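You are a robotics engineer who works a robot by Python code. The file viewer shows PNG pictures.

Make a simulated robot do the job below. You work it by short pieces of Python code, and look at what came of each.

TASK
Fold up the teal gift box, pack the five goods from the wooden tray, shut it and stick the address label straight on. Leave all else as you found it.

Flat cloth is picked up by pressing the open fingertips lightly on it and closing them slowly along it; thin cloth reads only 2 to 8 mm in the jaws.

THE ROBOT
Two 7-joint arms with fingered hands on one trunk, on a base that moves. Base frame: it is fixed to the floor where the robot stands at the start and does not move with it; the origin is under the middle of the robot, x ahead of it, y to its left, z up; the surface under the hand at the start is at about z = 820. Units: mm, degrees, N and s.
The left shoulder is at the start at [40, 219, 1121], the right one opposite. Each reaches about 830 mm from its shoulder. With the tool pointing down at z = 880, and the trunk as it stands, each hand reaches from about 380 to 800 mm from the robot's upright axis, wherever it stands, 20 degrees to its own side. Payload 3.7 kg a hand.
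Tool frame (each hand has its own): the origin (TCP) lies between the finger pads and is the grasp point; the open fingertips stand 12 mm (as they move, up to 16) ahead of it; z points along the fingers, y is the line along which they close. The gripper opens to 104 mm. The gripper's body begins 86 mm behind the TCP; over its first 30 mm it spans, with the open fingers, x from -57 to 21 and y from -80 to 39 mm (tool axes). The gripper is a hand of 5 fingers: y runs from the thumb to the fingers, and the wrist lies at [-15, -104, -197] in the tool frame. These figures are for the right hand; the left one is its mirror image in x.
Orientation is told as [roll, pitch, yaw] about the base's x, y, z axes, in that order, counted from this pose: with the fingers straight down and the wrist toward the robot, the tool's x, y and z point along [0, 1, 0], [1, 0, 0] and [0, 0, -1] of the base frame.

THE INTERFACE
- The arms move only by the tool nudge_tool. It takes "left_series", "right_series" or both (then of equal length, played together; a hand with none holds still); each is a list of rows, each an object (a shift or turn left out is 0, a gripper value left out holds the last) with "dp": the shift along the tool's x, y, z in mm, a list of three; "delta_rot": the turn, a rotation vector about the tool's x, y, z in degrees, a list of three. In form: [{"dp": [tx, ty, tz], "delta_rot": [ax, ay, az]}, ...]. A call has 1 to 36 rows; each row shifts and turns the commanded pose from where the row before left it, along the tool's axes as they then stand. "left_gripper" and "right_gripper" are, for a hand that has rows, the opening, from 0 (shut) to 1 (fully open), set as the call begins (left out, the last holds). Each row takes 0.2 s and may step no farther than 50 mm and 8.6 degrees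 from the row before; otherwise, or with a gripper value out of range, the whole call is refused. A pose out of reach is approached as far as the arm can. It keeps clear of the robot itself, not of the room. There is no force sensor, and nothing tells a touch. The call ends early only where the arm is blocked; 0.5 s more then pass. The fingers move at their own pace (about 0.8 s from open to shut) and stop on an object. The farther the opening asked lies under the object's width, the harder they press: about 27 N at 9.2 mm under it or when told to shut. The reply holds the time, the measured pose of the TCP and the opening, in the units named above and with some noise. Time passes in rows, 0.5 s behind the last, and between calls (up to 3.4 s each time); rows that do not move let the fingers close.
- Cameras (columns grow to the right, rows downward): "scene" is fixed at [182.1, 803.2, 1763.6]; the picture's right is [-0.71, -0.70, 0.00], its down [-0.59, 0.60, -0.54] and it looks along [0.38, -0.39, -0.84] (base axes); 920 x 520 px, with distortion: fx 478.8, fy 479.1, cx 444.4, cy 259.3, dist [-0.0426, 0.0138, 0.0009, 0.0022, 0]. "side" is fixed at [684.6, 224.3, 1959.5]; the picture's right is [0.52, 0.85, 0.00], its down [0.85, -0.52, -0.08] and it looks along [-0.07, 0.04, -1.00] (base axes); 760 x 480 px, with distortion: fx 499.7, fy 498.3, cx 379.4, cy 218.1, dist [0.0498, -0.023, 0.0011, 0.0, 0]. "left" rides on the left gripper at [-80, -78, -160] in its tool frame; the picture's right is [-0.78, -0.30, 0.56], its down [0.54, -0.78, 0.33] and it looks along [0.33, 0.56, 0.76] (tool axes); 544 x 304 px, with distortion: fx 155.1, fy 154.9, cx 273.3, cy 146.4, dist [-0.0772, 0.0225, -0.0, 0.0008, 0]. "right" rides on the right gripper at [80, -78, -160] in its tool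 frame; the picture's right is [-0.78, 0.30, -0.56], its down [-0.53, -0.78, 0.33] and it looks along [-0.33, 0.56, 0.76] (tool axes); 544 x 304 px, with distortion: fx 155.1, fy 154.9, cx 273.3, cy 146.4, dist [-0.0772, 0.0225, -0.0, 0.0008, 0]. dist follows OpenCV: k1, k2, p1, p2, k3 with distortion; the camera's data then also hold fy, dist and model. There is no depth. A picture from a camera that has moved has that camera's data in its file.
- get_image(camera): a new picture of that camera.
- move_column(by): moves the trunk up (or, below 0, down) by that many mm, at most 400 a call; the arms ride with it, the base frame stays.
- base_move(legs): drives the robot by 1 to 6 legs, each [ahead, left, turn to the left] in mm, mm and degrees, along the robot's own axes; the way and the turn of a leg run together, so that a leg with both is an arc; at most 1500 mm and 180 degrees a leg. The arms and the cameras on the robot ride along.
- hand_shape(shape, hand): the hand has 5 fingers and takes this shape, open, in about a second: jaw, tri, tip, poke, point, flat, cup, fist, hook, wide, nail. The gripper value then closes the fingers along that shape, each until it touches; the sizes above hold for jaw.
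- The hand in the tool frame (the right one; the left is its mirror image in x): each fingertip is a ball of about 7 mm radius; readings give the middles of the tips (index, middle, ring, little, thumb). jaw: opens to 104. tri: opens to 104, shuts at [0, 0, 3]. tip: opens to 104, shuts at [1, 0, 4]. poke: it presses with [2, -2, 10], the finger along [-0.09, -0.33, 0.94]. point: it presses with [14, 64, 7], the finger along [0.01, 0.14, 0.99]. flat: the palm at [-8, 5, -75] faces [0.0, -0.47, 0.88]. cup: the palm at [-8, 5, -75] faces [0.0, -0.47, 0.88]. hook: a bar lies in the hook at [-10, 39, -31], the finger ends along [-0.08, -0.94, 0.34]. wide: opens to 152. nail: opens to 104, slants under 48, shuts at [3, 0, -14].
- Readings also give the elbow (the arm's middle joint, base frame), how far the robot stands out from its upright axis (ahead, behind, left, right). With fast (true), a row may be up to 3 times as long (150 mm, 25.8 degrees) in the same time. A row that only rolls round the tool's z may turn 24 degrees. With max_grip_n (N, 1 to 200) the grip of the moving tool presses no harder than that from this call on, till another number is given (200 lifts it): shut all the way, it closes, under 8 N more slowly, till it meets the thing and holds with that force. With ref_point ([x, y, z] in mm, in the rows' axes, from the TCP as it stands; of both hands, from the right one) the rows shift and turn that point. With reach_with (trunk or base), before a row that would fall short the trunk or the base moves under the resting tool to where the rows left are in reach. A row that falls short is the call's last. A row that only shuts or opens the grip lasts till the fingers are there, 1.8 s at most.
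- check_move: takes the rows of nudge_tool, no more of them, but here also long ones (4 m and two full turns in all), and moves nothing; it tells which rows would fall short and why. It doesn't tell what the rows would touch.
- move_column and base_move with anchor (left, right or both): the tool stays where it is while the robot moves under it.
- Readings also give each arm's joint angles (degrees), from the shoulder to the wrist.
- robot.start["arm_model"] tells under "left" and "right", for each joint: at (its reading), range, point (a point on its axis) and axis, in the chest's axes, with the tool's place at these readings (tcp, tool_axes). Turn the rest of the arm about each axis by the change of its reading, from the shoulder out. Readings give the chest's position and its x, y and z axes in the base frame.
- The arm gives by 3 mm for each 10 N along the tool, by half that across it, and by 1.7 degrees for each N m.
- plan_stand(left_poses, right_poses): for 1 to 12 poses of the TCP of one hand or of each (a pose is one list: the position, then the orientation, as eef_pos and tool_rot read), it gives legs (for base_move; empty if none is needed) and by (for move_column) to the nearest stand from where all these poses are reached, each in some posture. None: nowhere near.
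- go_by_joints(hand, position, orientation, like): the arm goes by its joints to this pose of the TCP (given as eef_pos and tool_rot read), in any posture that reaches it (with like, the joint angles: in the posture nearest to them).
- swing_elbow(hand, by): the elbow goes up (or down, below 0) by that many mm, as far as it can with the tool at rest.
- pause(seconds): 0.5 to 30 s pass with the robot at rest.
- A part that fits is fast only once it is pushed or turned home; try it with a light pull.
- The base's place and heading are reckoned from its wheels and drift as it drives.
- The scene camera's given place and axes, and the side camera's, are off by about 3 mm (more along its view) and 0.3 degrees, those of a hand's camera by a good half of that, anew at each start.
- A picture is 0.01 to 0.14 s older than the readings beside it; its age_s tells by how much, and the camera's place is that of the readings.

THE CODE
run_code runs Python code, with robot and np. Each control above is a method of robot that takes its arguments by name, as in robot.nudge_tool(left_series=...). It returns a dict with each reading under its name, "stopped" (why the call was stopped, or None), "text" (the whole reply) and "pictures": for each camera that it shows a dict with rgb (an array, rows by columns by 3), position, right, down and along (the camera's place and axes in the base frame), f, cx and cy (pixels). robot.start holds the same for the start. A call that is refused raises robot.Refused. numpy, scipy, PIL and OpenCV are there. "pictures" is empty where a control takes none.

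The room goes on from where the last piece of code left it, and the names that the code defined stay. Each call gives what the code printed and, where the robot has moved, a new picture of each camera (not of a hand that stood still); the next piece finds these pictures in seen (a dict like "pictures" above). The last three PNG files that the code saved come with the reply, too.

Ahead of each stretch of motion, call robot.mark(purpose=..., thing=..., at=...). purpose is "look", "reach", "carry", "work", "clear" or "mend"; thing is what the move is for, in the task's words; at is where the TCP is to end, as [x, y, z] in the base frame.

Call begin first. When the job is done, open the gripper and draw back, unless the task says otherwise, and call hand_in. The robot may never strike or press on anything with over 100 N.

Request:
begin()

```text
The code runs in /workdir/runs/start0.
t: 0.0
left_eef_pos: [373.1, 396.2, 1019.6]
left_tool_rot: [-0.2, 0.1, 0.0]
left_width: 103.6
left_shape: jaw
left_fingertips: [[-6.3, 57.9, 3.4], [10.9, 58.8, 4.5], [27.8, 60.5, 0.5], [43.6, 57.2, -19.0], [0.3, -59.1, 1.7]]
left_joint angles: [6.5, 72.1, 28.0, 126.5, 75.4, -96.1, 26.8]
left_elbow: [67.8, 526.5, 1035.9]
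right_eef_pos: [536.6, -22.9, 1019.7]
right_tool_rot: [-0.1, 0.1, 0.0]
right_width: 103.6
right_shape: jaw
right_fingertips: [[6.3, 57.9, 3.2], [-10.4, 59.3, 4.1], [-27.7, 58.5, 0.2], [-42.8, 57.4, -18.4], [-0.2, -58.3, 2.1]]
right_joint angles: [88.2, 18.5, -69.6, 95.2, -126.1, 97.9, -112.7]
right_elbow: [347.7, -303.4, 1118.0]
trunk travel left (down, up): [-358.0, 114.0]
robot x, y, heading: [1.3, -0.1, -0.1]
stands out: [613.0, 369.0, 599.0, 369.0]
chest position: [0.8, 3.1, 1120.1]
chest axes: [[1.0, 0.0, -0.0015], [0.0, 1.0, -0.0017], [0.0015, 0.0017, 1.0]]
at 0 s; pictures: scene, right, left, side
```

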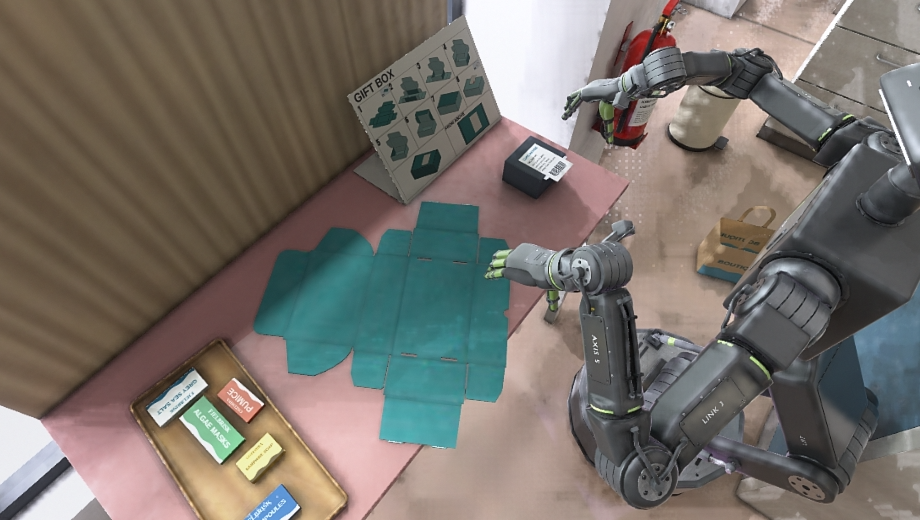

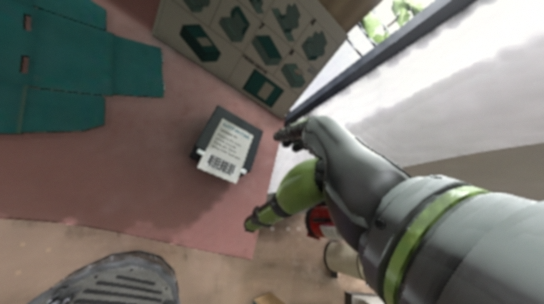

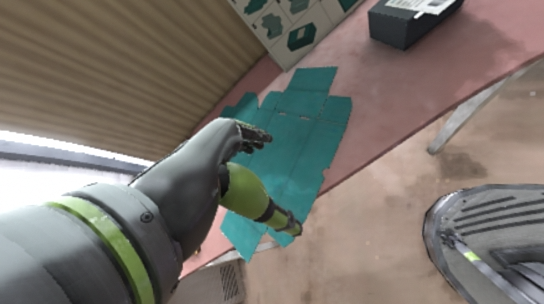

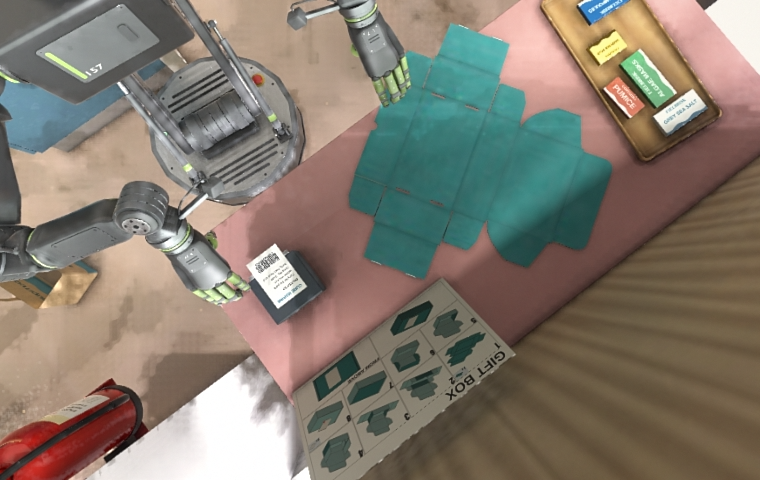

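```python
import numpy as np, cv2, os, json
from PIL import Image
print(robot.start.keys())
for k,v in robot.start.items():
    if k not in('pictures','text'): print(k, v if k!='arm_model' else json.dumps(v))
P=robot.start['pictures']
for k,v in P.items(): print(k,{a:(b if a!='rgb' else b.shape) for a,b in v.items()})
def crop(img,x0,y0,x1,y1,s,name):
    im=Image.fromarray(img[y0:y1,x0:x1]).resize((int((x1-x0)*s),int((y1-y0)*s)),Image.BICUBIC); im.save(name)
crop(P['scene']['rgb'],335,5,515,215,5,'a.png')
im=np.rot90(P['side']['rgb'][270:480,280:520],2); Image.fromarray(im).resize((1200,1050),Image.BICUBIC).save('b.png')
crop(P['side']['rgb'],330,10,630,290,4,'c.png')
```

```text
dict_keys(['stopped', 'text', 't', 'left_eef_pos', 'left_tool_rot', 'left_width', 'left_shape', 'left_fingertips', 'left_joint angles', 'left_elbow', 'right_eef_pos', 'right_tool_rot', 'right_width', 'right_shape', 'right_fingertips', 'right_joint angles', 'right_elbow', 'trunk travel left (down, up)', 'robot x, y, heading', 'stands out', 'chest position', 'chest axes', 'pictures', 'arm_model'])
stopped None
t 0.0
left_eef_pos [373.1, 396.2, 1019.6]
left_tool_rot [-0.2, 0.1, 0.0]
left_width 103.6
left_shape jaw
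left_fingertips [[-6.3, 57.9, 3.4], [10.9, 58.8, 4.5], [27.8, 60.5, 0.5], [43.6, 57.2, -19.0], [0.3, -59.1, 1.7]]
left_joint angles [6.5, 72.1, 28.0, 126.5, 75.4, -96.1, 26.8]
left_elbow [67.8, 526.5, 1035.9]
right_eef_pos [536.6, -22.9, 1019.7]
right_tool_rot [-0.1, 0.1, 0.0]
right_width 103.6
right_shape jaw
right_fingertips [[6.3, 57.9, 3.2], [-10.4, 59.3, 4.1], [-27.7, 58.5, 0.2], [-42.8, 57.4, -18.4], [-0.2, -58.3, 2.1]]
right_joint angles [88.2, 18.5, -69.6, 95.2, -126.1, 97.9, -112.7]
right_elbow [347.7, -303.4, 1118.0]
trunk travel left (down, up) [-358.0, 114.0]
robot x, y, heading [1.3, -0.1, -0.1]
stands out [613.0, 369.0, 599.0, 369.0]
chest position [0.8, 3.1, 1120.1]
chest axes [[1.0, 0.0, -0.0015], [0.0, 1.0, -0.0017], [0.0015, 0.0017, 1.0]]
arm_model {"left": {"at": [6.51, 72.09, 28.0, 126.46, 75.37, -96.12, 26.83], "range": [[-66.0, 170.0], [-23.0, 147.0], [-147.0, 147.0], [2.0, 144.0], [-164.0, 164.0], [-115.0, 115.0], [-172.0, 172.0]], "point": [[38.3, 148.7, 0.9], [38.3, 217.2, 1.0], [41.7, 307.8, -27.9], [66.1, 522.1, -84.4], [136.7, 496.9, -24.8], [264.8, 407.2, 98.5], [297.9, 407.3, 54.6]], "axis": [[0.0, -1.0, -0.0017], [0.9934, -0.0002, 0.1149], [-0.0353, -0.9521, 0.3038], [0.5629, -0.2701, -0.7811], [-0.6431, 0.4504, -0.6193], [-0.3601, -0.8916, -0.2746], [-0.6034, -0.0019, 0.7975]], "slides": [false, false, false, false, false, false, false], "tcp": [369.6, 392.7, -98.6], "tool_axes": [[0.0001, 1.0, 0.0025], [1.0, -0.0001, 0.0019], [0.0019, 0.0025, -1.0]]}, "right": {"at": [88.24, 18.53, -69.57, 95.16, -126.11, 97.94, -112.69], "range": [[-66.0, 170.0], [-23.0, 147.0], [-147.0, 147.0], [2.0, 144.0], [-164.0, 164.0], [-115.0, 115.0], [-172.0, 172.0]], "point": [[38.3, -152.5, 0.4], [38.3, -221.1, 0.3], [128.5, -251.3, -2.4], [345.1, -304.1, -1.9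], [385.3, -223.3, 30.3], [429.4, -41.5, 98.6], [462.6, -41.4, 54.7]], "axis": [[0.0, -1.0, -0.0017], [-0.0292, 0.0017, -0.9996], [0.9478, -0.3178, -0.0282], [-0.0835, -0.3325, 0.9394], [0.2214, 0.9129, 0.3429], [-0.7357, 0.3871, -0.5557], [0.6034, 0.0019, -0.7975]], "slides": [false, false, false, false, false, false, false], "tcp": [534.2, -26.1, -98.4], "tool_axes": [[0.0, 1.0, 0.0024], [1.0, 0.0, 0.0019], [0.0019, 0.0024, -1.0]]}}
scene {'position': array([ 182.1,  803.2, 1763.6]), 'right': array([-0.71  , -0.7042,  0.    ]), 'down': array([-0.5905,  0.5954, -0.5448]), 'along': array([ 0.3836, -0.3868, -0.8386]), 'f': 478.8, 'cx': 444.4, 'cy': 259.3, 'fy': 479.1, 'dist': array([-0.0426,  0.0138,  0.0009,  0.0022,  0.    ]), 'model': 'radial', 'age_s': 0.061, 'rgb': (520, 920, 3)}
right {'position': array([ 460.3,   57.2, 1180.4]), 'right': array([ 0.2961, -0.7759,  0.557 ]), 'down': array([-0.7777, -0.5344, -0.3311]), 'along': array([ 0.5546, -0.3351, -0.7617]), 'f': 155.1, 'cx': 273.3, 'cy': 146.4, 'fy': 154.9, 'dist': array([-0.0772,  0.0225, -0.    ,  0.0008,  0.    ]), 'model': 'radial', 'age_s': 0.04, 'rgb': (304, 544, 3)}
left {'position': array([ 295.1,  316.4, 1178.2]), 'right': array([-0.2956, -0.7759, -0.5572]), 'down': array([-0.7772,  0.5345, -0.332 ]), 'along': array([ 0.5555,  0.335 , -0.761 ]), 'f': 155.1, 'cx': 273.3, 'cy': 146.4, 'fy': 154.9, 'dist': array([-0.0772,  0.0225, -0.    ,  0.0008,  0.    ]), 'model': 'radial', 'age_s': 0.051, 'rgb': (304, 544, 3)}
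side {'position': array([ 684.6,  224.3, 1959.5]), 'right': array([0.5225, 0.8526, 0.    ]), 'down': array([ 0.8497, -0.5208, -0.082 ]), 'along': array([-0.0699,  0.0428, -0.9966]), 'f': 499.7, 'cx': 379.4, 'cy': 218.1, 'fy': 498.3, 'dist': array([ 0.0498, -0.023 ,  0.0011,  0.    ,  0.    ]), 'model': 'radial', 'age_s': 0.04, 'rgb': (480, 760, 3)}
at 0 s; pictures: a.png, b.png, c.png
```

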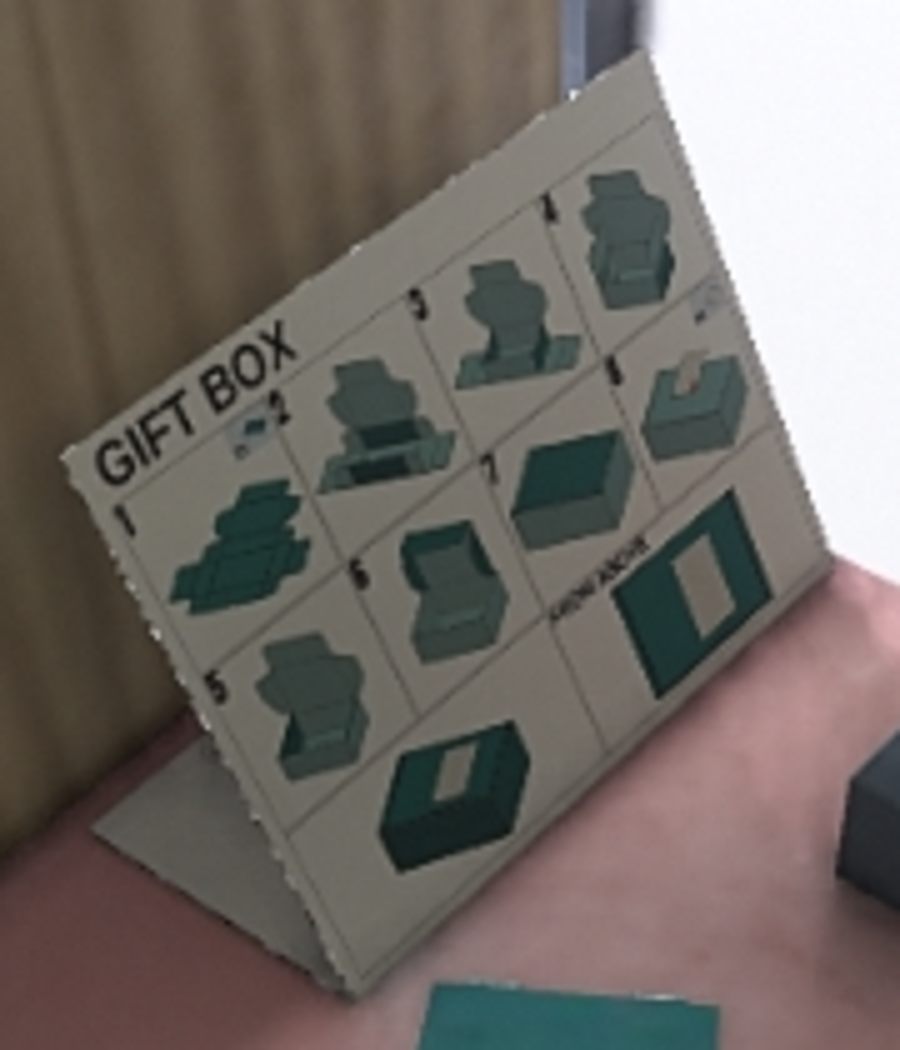

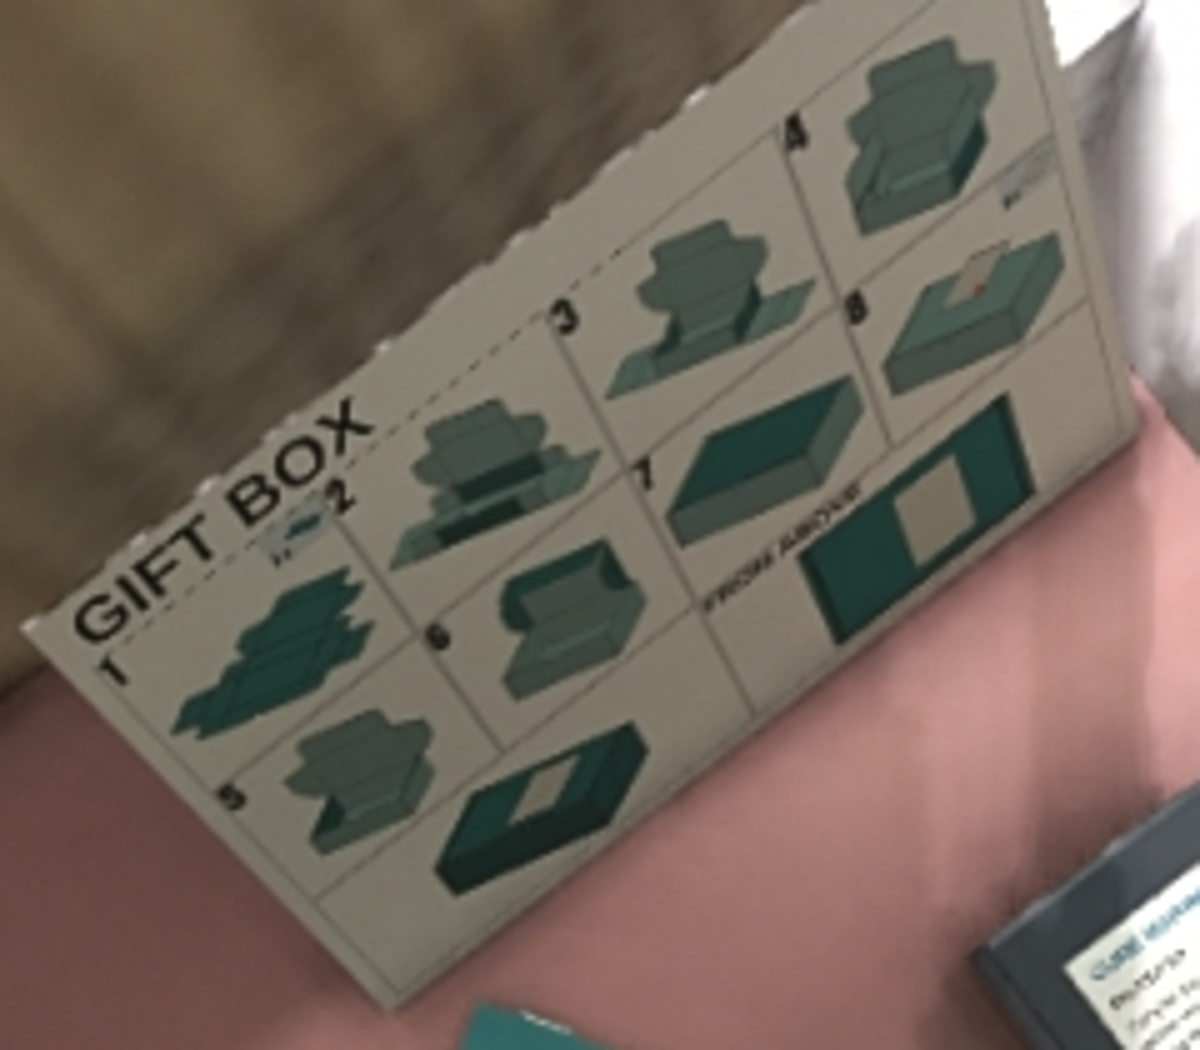

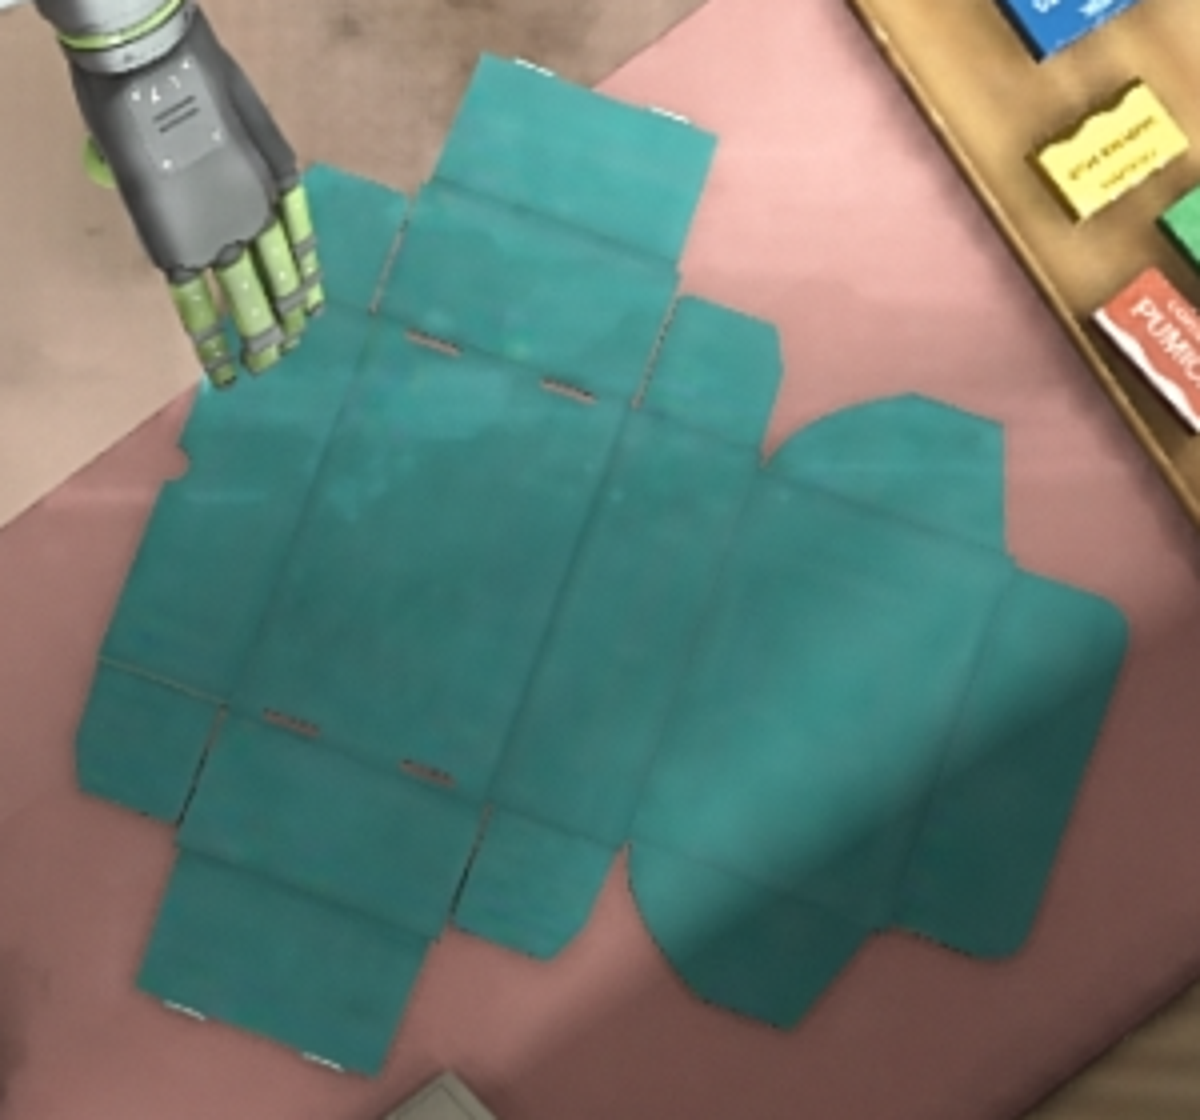

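```python
from scipy.spatial.transform import Rotation as Rot
from PIL import ImageDraw
def K(c): return np.array([[c['f'],0,c['cx']],[0,c['fy'],c['cy']],[0,0,1]])
def Rc(c): return np.array([c['right'],c['down'],c['along']])
def proj(c,X):
    X=np.asarray(X,float); sh=X.shape[:-1]; X=X.reshape(-1,3)
    Y=(X-c['position'])@Rc(c).T
    x=Y[:,0]/Y[:,2]; y=Y[:,1]/Y[:,2]; k1,k2,p1,p2,k3=c['dist']
    r2=x*x+y*y; f=1+k1*r2+k2*r2*r2+k3*r2**3
    xd=x*f+2*p1*x*y+p2*(r2+2*x*x); yd=y*f+p1*(r2+2*y*y)+2*p2*x*y
    out=np.stack([c['f']*xd+c['cx'],c['fy']*yd+c['cy']],-1); out[Y[:,2]<=1]=-1e4
    return out.reshape(sh+(2,))
def ray(c,uv):
    p=cv2.undistortPointsIter(np.array([[uv]],float),K(c),np.array(c['dist'],float),None,None,(3,100,1e-9))[0,0]
    d=Rc(c).T@np.array([p[0],p[1],1]); return d/np.linalg.norm(d)
def onz(c,uv,z):
    d=ray(c,uv); return c['position']+d*(z-c['position'][2])/d[2]
def tri(*obs):
    A=np.zeros((3,3));b=np.zeros(3)
    for c,uv in obs:
        d=ray(c,uv);M=np.eye(3)-np.outer(d,d);A+=M;b+=M@c['position']
    X=np.linalg.solve(A,b)
    return X,[np.round(proj(c,X)-uv,1) for c,uv in obs]
def grab(cam,n=6):
    ims=[]
    for i in range(n):
        r=robot.get_image(camera=cam); c=r['pictures'][cam]; ims.append(c['rgb'].astype(float))
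    c=dict(c); c['rgb']=np.mean(ims,0).round().astype(np.uint8); return c
def plane(c,O,U,V,ur,vr,s):
    # image: col along U, row along -V
    u=np.arange(ur[0],ur[1],1/s); v=np.arange(vr[1],vr[0],-1/s)
    uu,vv=np.meshgrid(u,v); X=np.array(O)+uu[...,None]*np.array(U)+vv[...,None]*np.array(V)
    p=proj(c,X).astype(np.float32)
    return cv2.remap(c['rgb'],p[...,0],p[...,1],cv2.INTER_CUBIC)
def ortho(c,z,xr,yr,s,name,step=50):
    im=plane(c,[0,0,z],[0,-1,0],[1,0,0],(-yr[1],-yr[0]),xr,s)
    im=Image.fromarray(im);d=ImageDraw.Draw(im)
    for x in range(int(np.ceil(xr[0]/step)*step),xr[1],step):
        d.text((2,(xr[1]-x)*s-5),str(x),fill='yellow')
        for y in range(int(np.ceil(yr[0]/step)*step),yr[1],step):
            px,py=(yr[1]-y)*s,(xr[1]-x)*s
            d.line([px-3,py,px+3,py],fill='yellow');d.line([px,py-3,px,py+3],fill='yellow')
    for y in range(int(np.ceil(yr[0]/step)*step),yr[1],step): d.text(((yr[1]-y)*s-8,2),str(y),fill='yellow')
    im.save(name)
S0=grab('side',10);C0=grab('scene',10)
ortho(S0,820,(300,1050),(-200,1100),1.2,'a.png')
ortho(C0,820,(300,1050),(-200,1100),1.2,'b.png')
print(robot.get_image(camera='side')['text'])
```

```text
taken
at 0 s; pictures: a.png, b.png
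```

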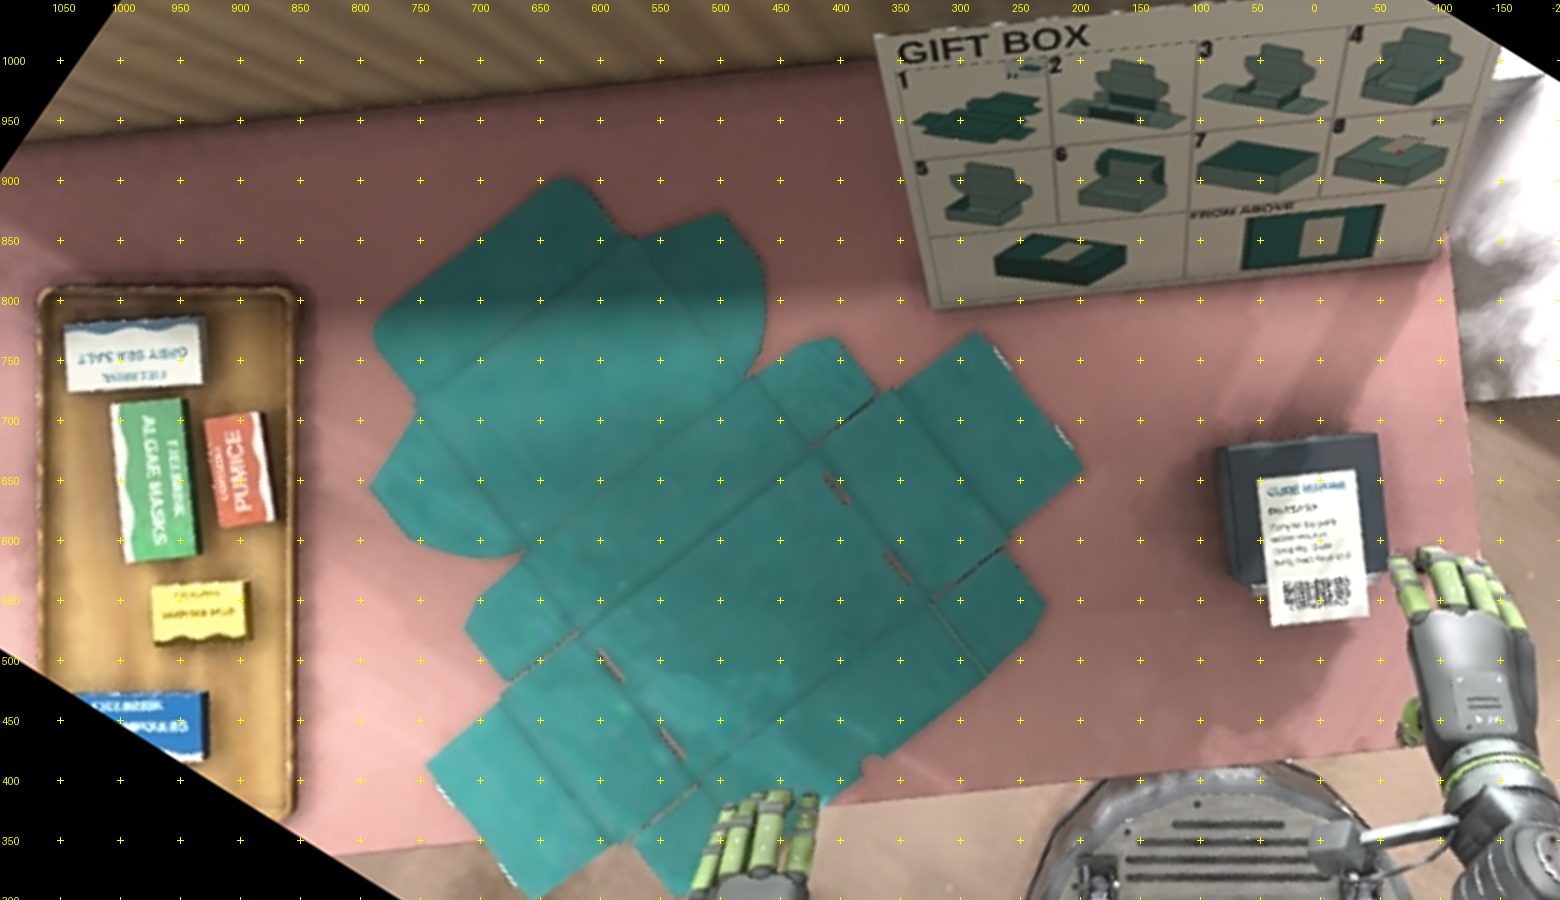

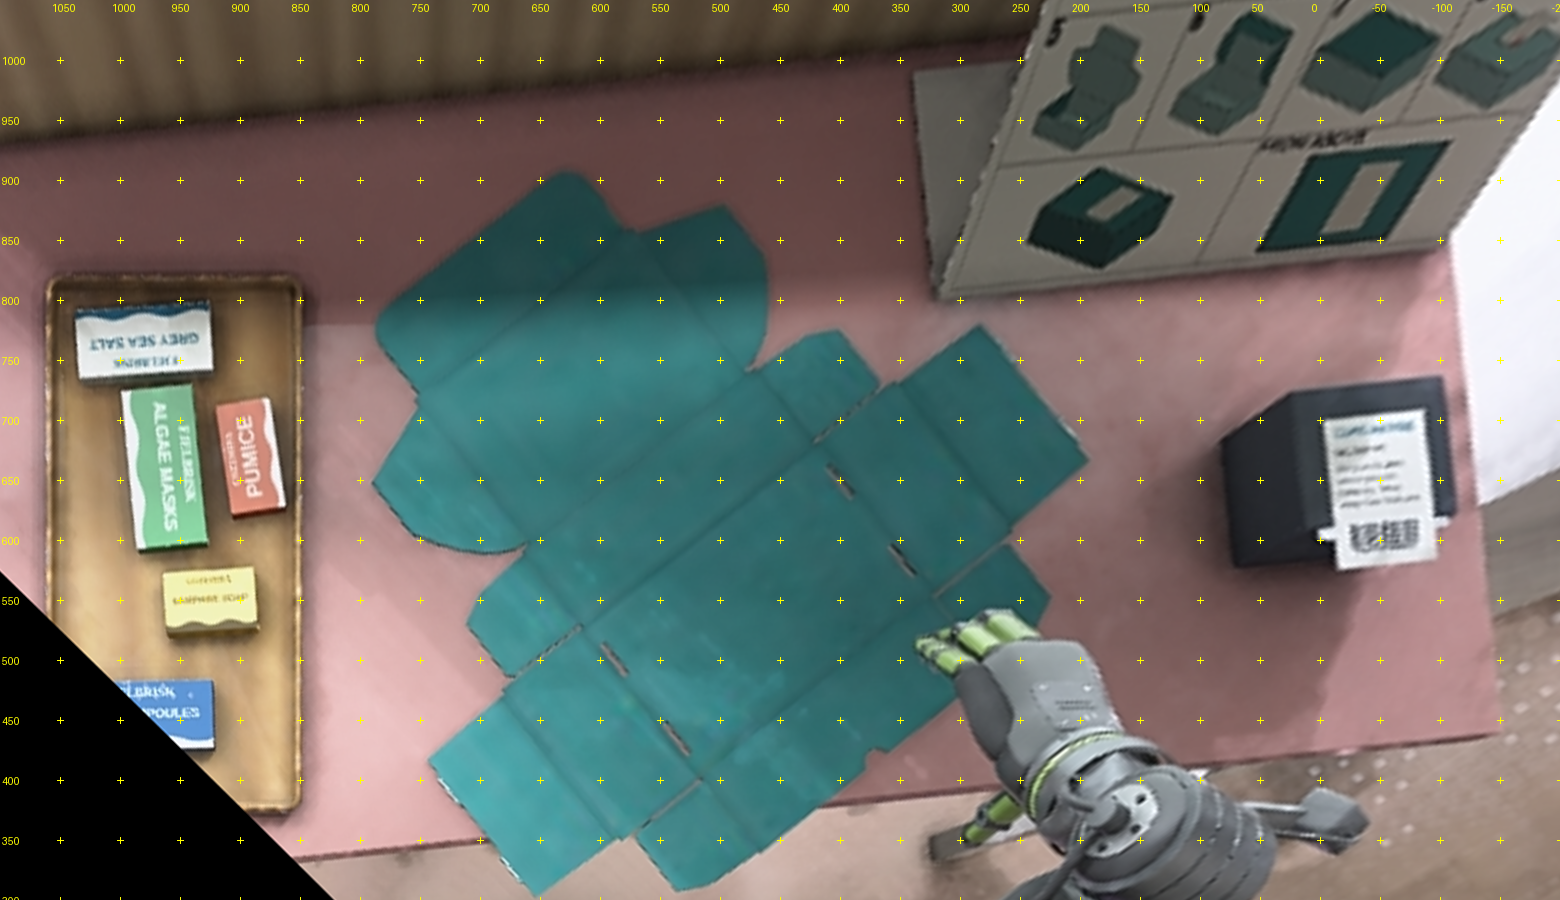

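```python
def frame(x,y,deg,z=820):
    a=np.radians(deg); V=np.array([np.cos(a),np.sin(a),0]);U=np.array([np.sin(a),-np.cos(a),0])
    return np.array([x,y,z],float),U,V
def bview(c,F,z,ur,vr,s,name,step=20,enh=True):
    O,U,V=F
    im=plane(c,O+[0,0,z],U,V,ur,vr,s)
    if enh:
        g=im.astype(float); bl=cv2.GaussianBlur(g,(0,0),6*s); im=np.clip(bl*1.2+(g-bl)*3,0,255).astype(np.uint8)
    im=Image.fromarray(im);d=ImageDraw.Draw(im)
    for v in range(int(np.ceil(vr[0]/step)*step),vr[1],step):
        d.text((2,(vr[1]-v)*s-5),str(v),fill='yellow')
        for u in range(int(np.ceil(ur[0]/step)*step),ur[1],step):
            px,py=(u-ur[0])*s,(vr[1]-v)*s
            d.line([px-1,py,px+1,py],fill='yellow');d.line([px,py-1,px,py+1],fill='yellow')
    for u in range(int(np.ceil(ur[0]/step)*step),ur[1],step): d.text(((u-ur[0])*s-8,2),str(u),fill='yellow')
    im.save(name)
F0=frame(536,470,38)
bview(S0,F0,0,(-310,310),(-180,410),2.2,'a.png')
bview(C0,F0,0,(-310,310),(-180,410),2.2,'b.png')
# card rectified
cs=[(66/5+335,452/5+5),(645/5+335,52/5+5),(832/5+335,563/5+5),(352/5+335,997/5+5)]
print(onz(C0,cs[2],820),onz(C0,cs[3],820))
print(tri((C0,cs[0]),(S0,(520-22/5,480-625/5))))
```

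```text
[843.46989851 -99.96087648 820.        ] [801.35826439 319.6968467  820.        ]
(array([ 943.46263924,  336.33721332, 1087.00504013]), [array([-0.4, -0.1]), array([-0.5, -0.1])])
at 0 s; pictures: a.png, b.png
```

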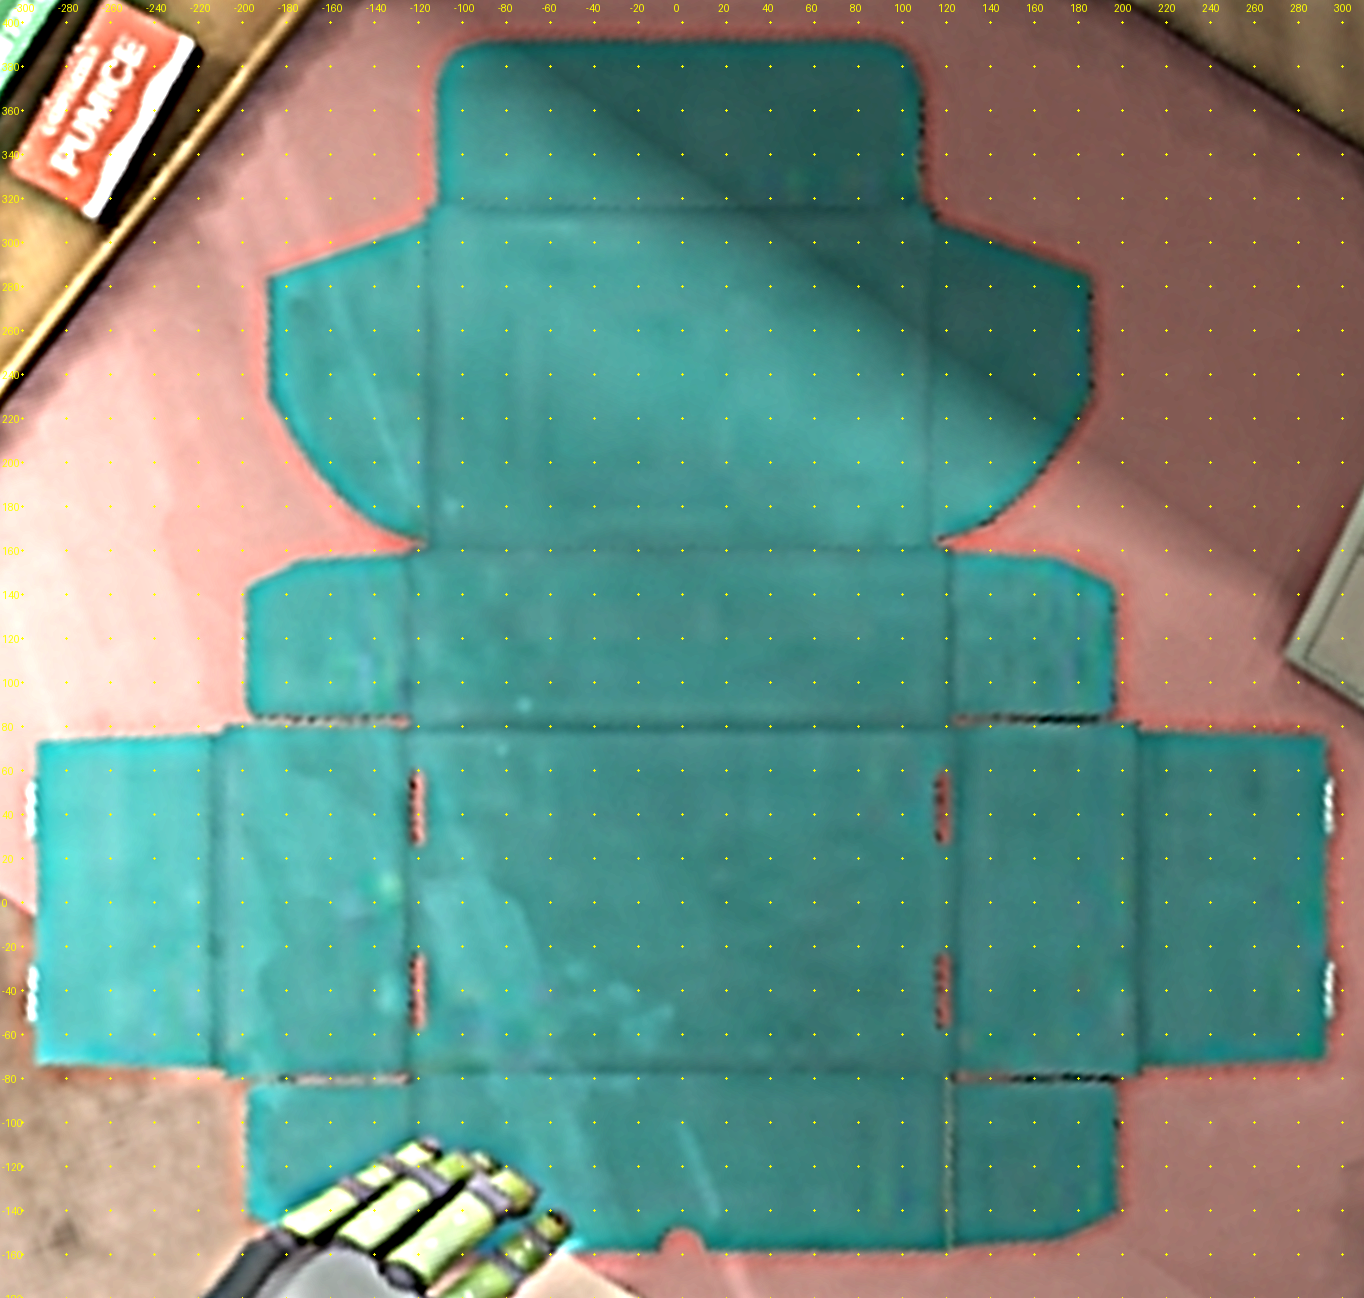

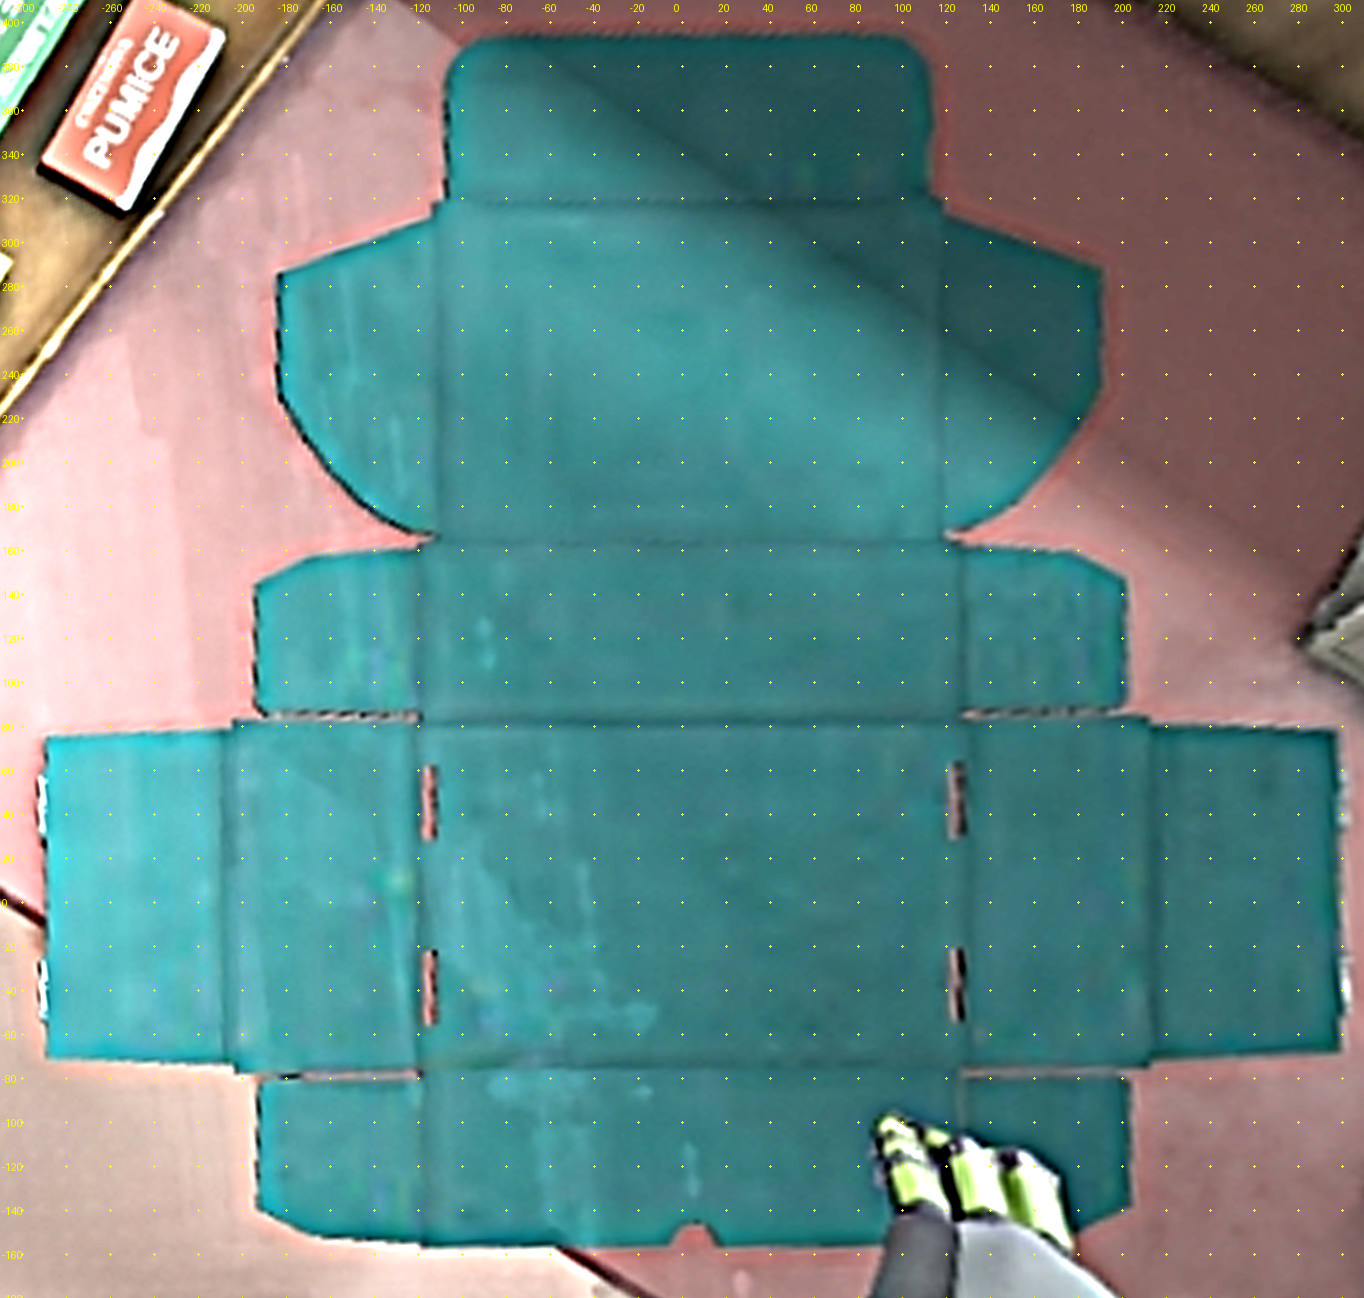

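```python
crop(C0['rgb'],520,150,920,520,3,'a.png')
crop(S0['rgb'],0,0,400,330,3,'b.png')
L0=grab('left',8);R0=grab('right',8)
im=np.vstack([L0['rgb'],R0['rgb']]);Image.fromarray(im).resize((1360,1520),Image.BICUBIC).save('c.png')
print(tri((C0,(551,321)),(L0,(432,152))))
```

```text
(array([467.51688497, -91.60883383,  22.09903557]), [array([0.1, 0.1]), array([-0.1, -0.1])])
at 0 s; pictures: a.png, b.png, c.png
```

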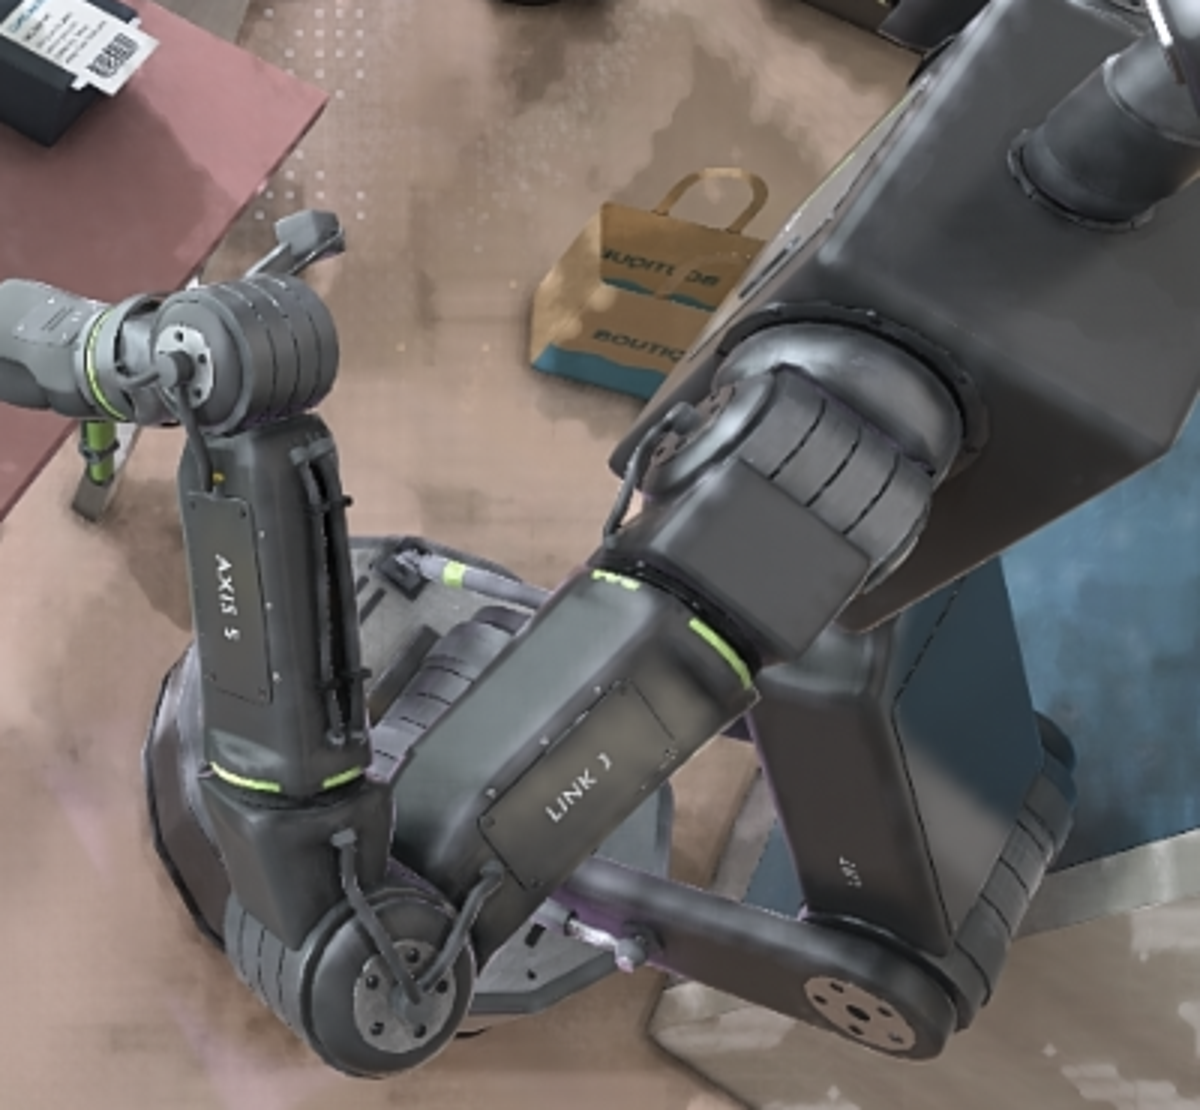

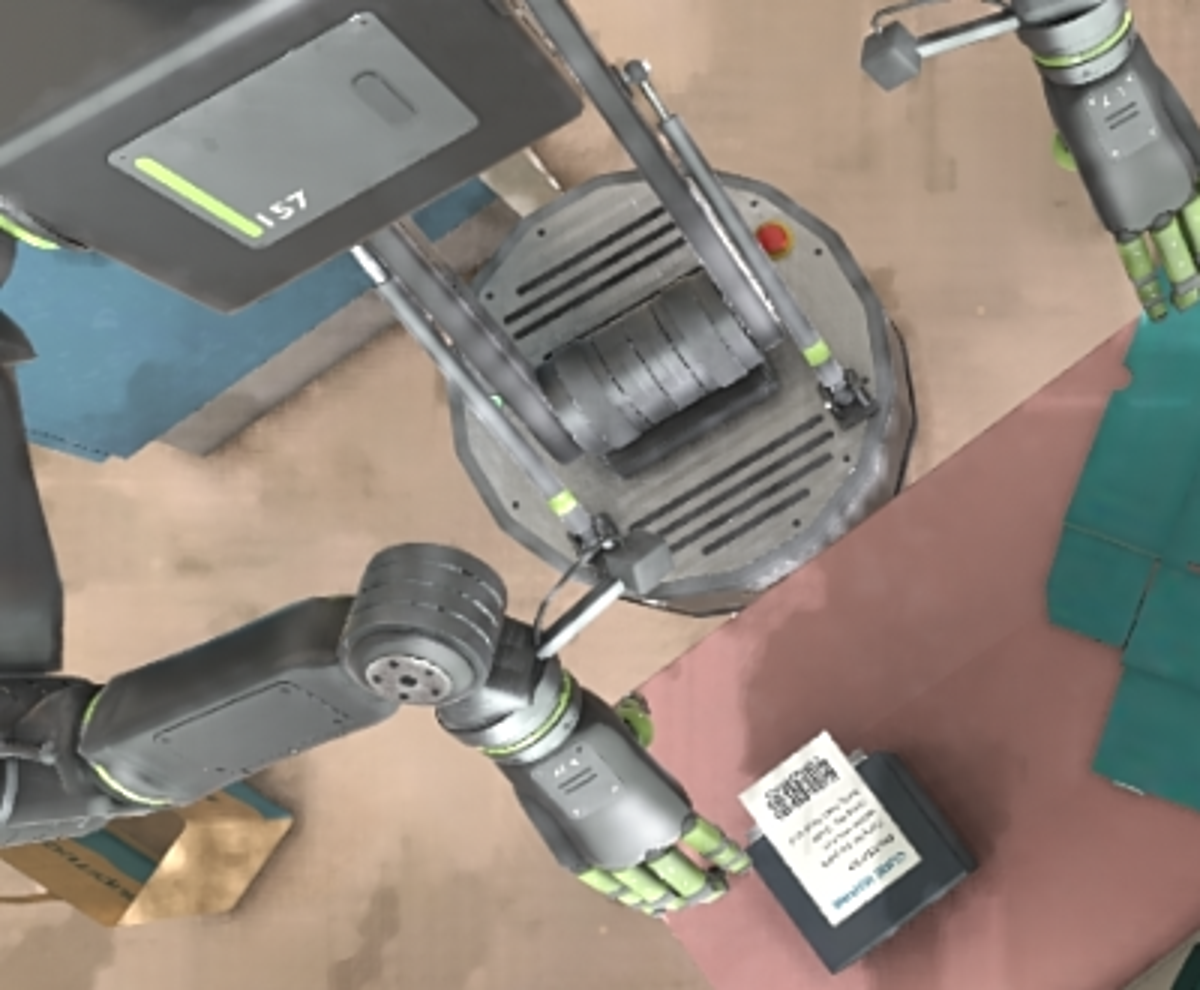

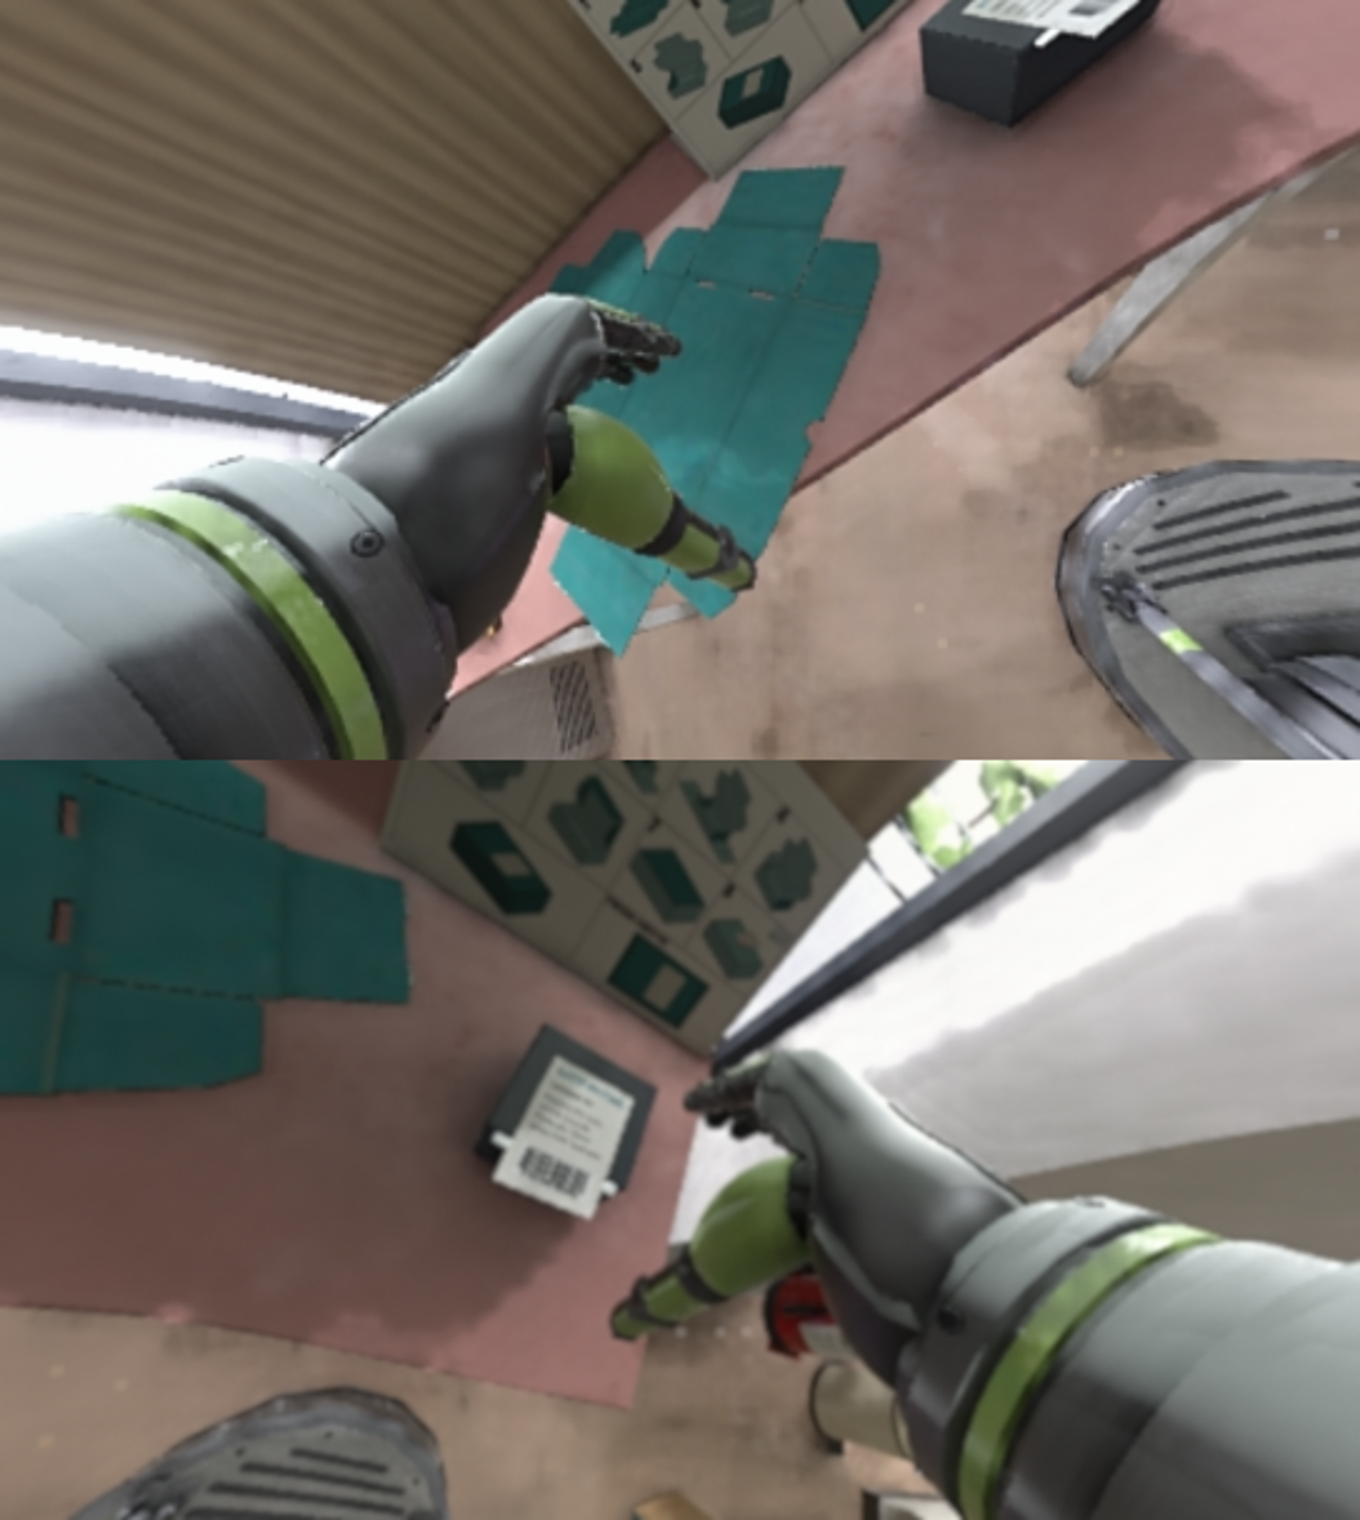

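```python
ortho(C0,0,(-900,700),(-800,1000),0.6,'a.png',100)
ortho(S0,0,(-900,700),(-800,1000),0.6,'b.png',100)
ortho(L0,0,(-900,1100),(-800,1800),0.45,'c.png',100)
print(onz(S0,(205/3,456/3),0), onz(C0,(520+648/3,150+1040/3),0),onz(C0,(520+670/3,150+985/3),130))
```

```text
[-312.097947   -593.59546155    0.        ] [-3.77535104e+02 -2.45898855e+01  2.27373675e-13] [-328.09643659  -29.60945663  130.        ]
at 0 s; pictures: a.png, b.png, c.png
```

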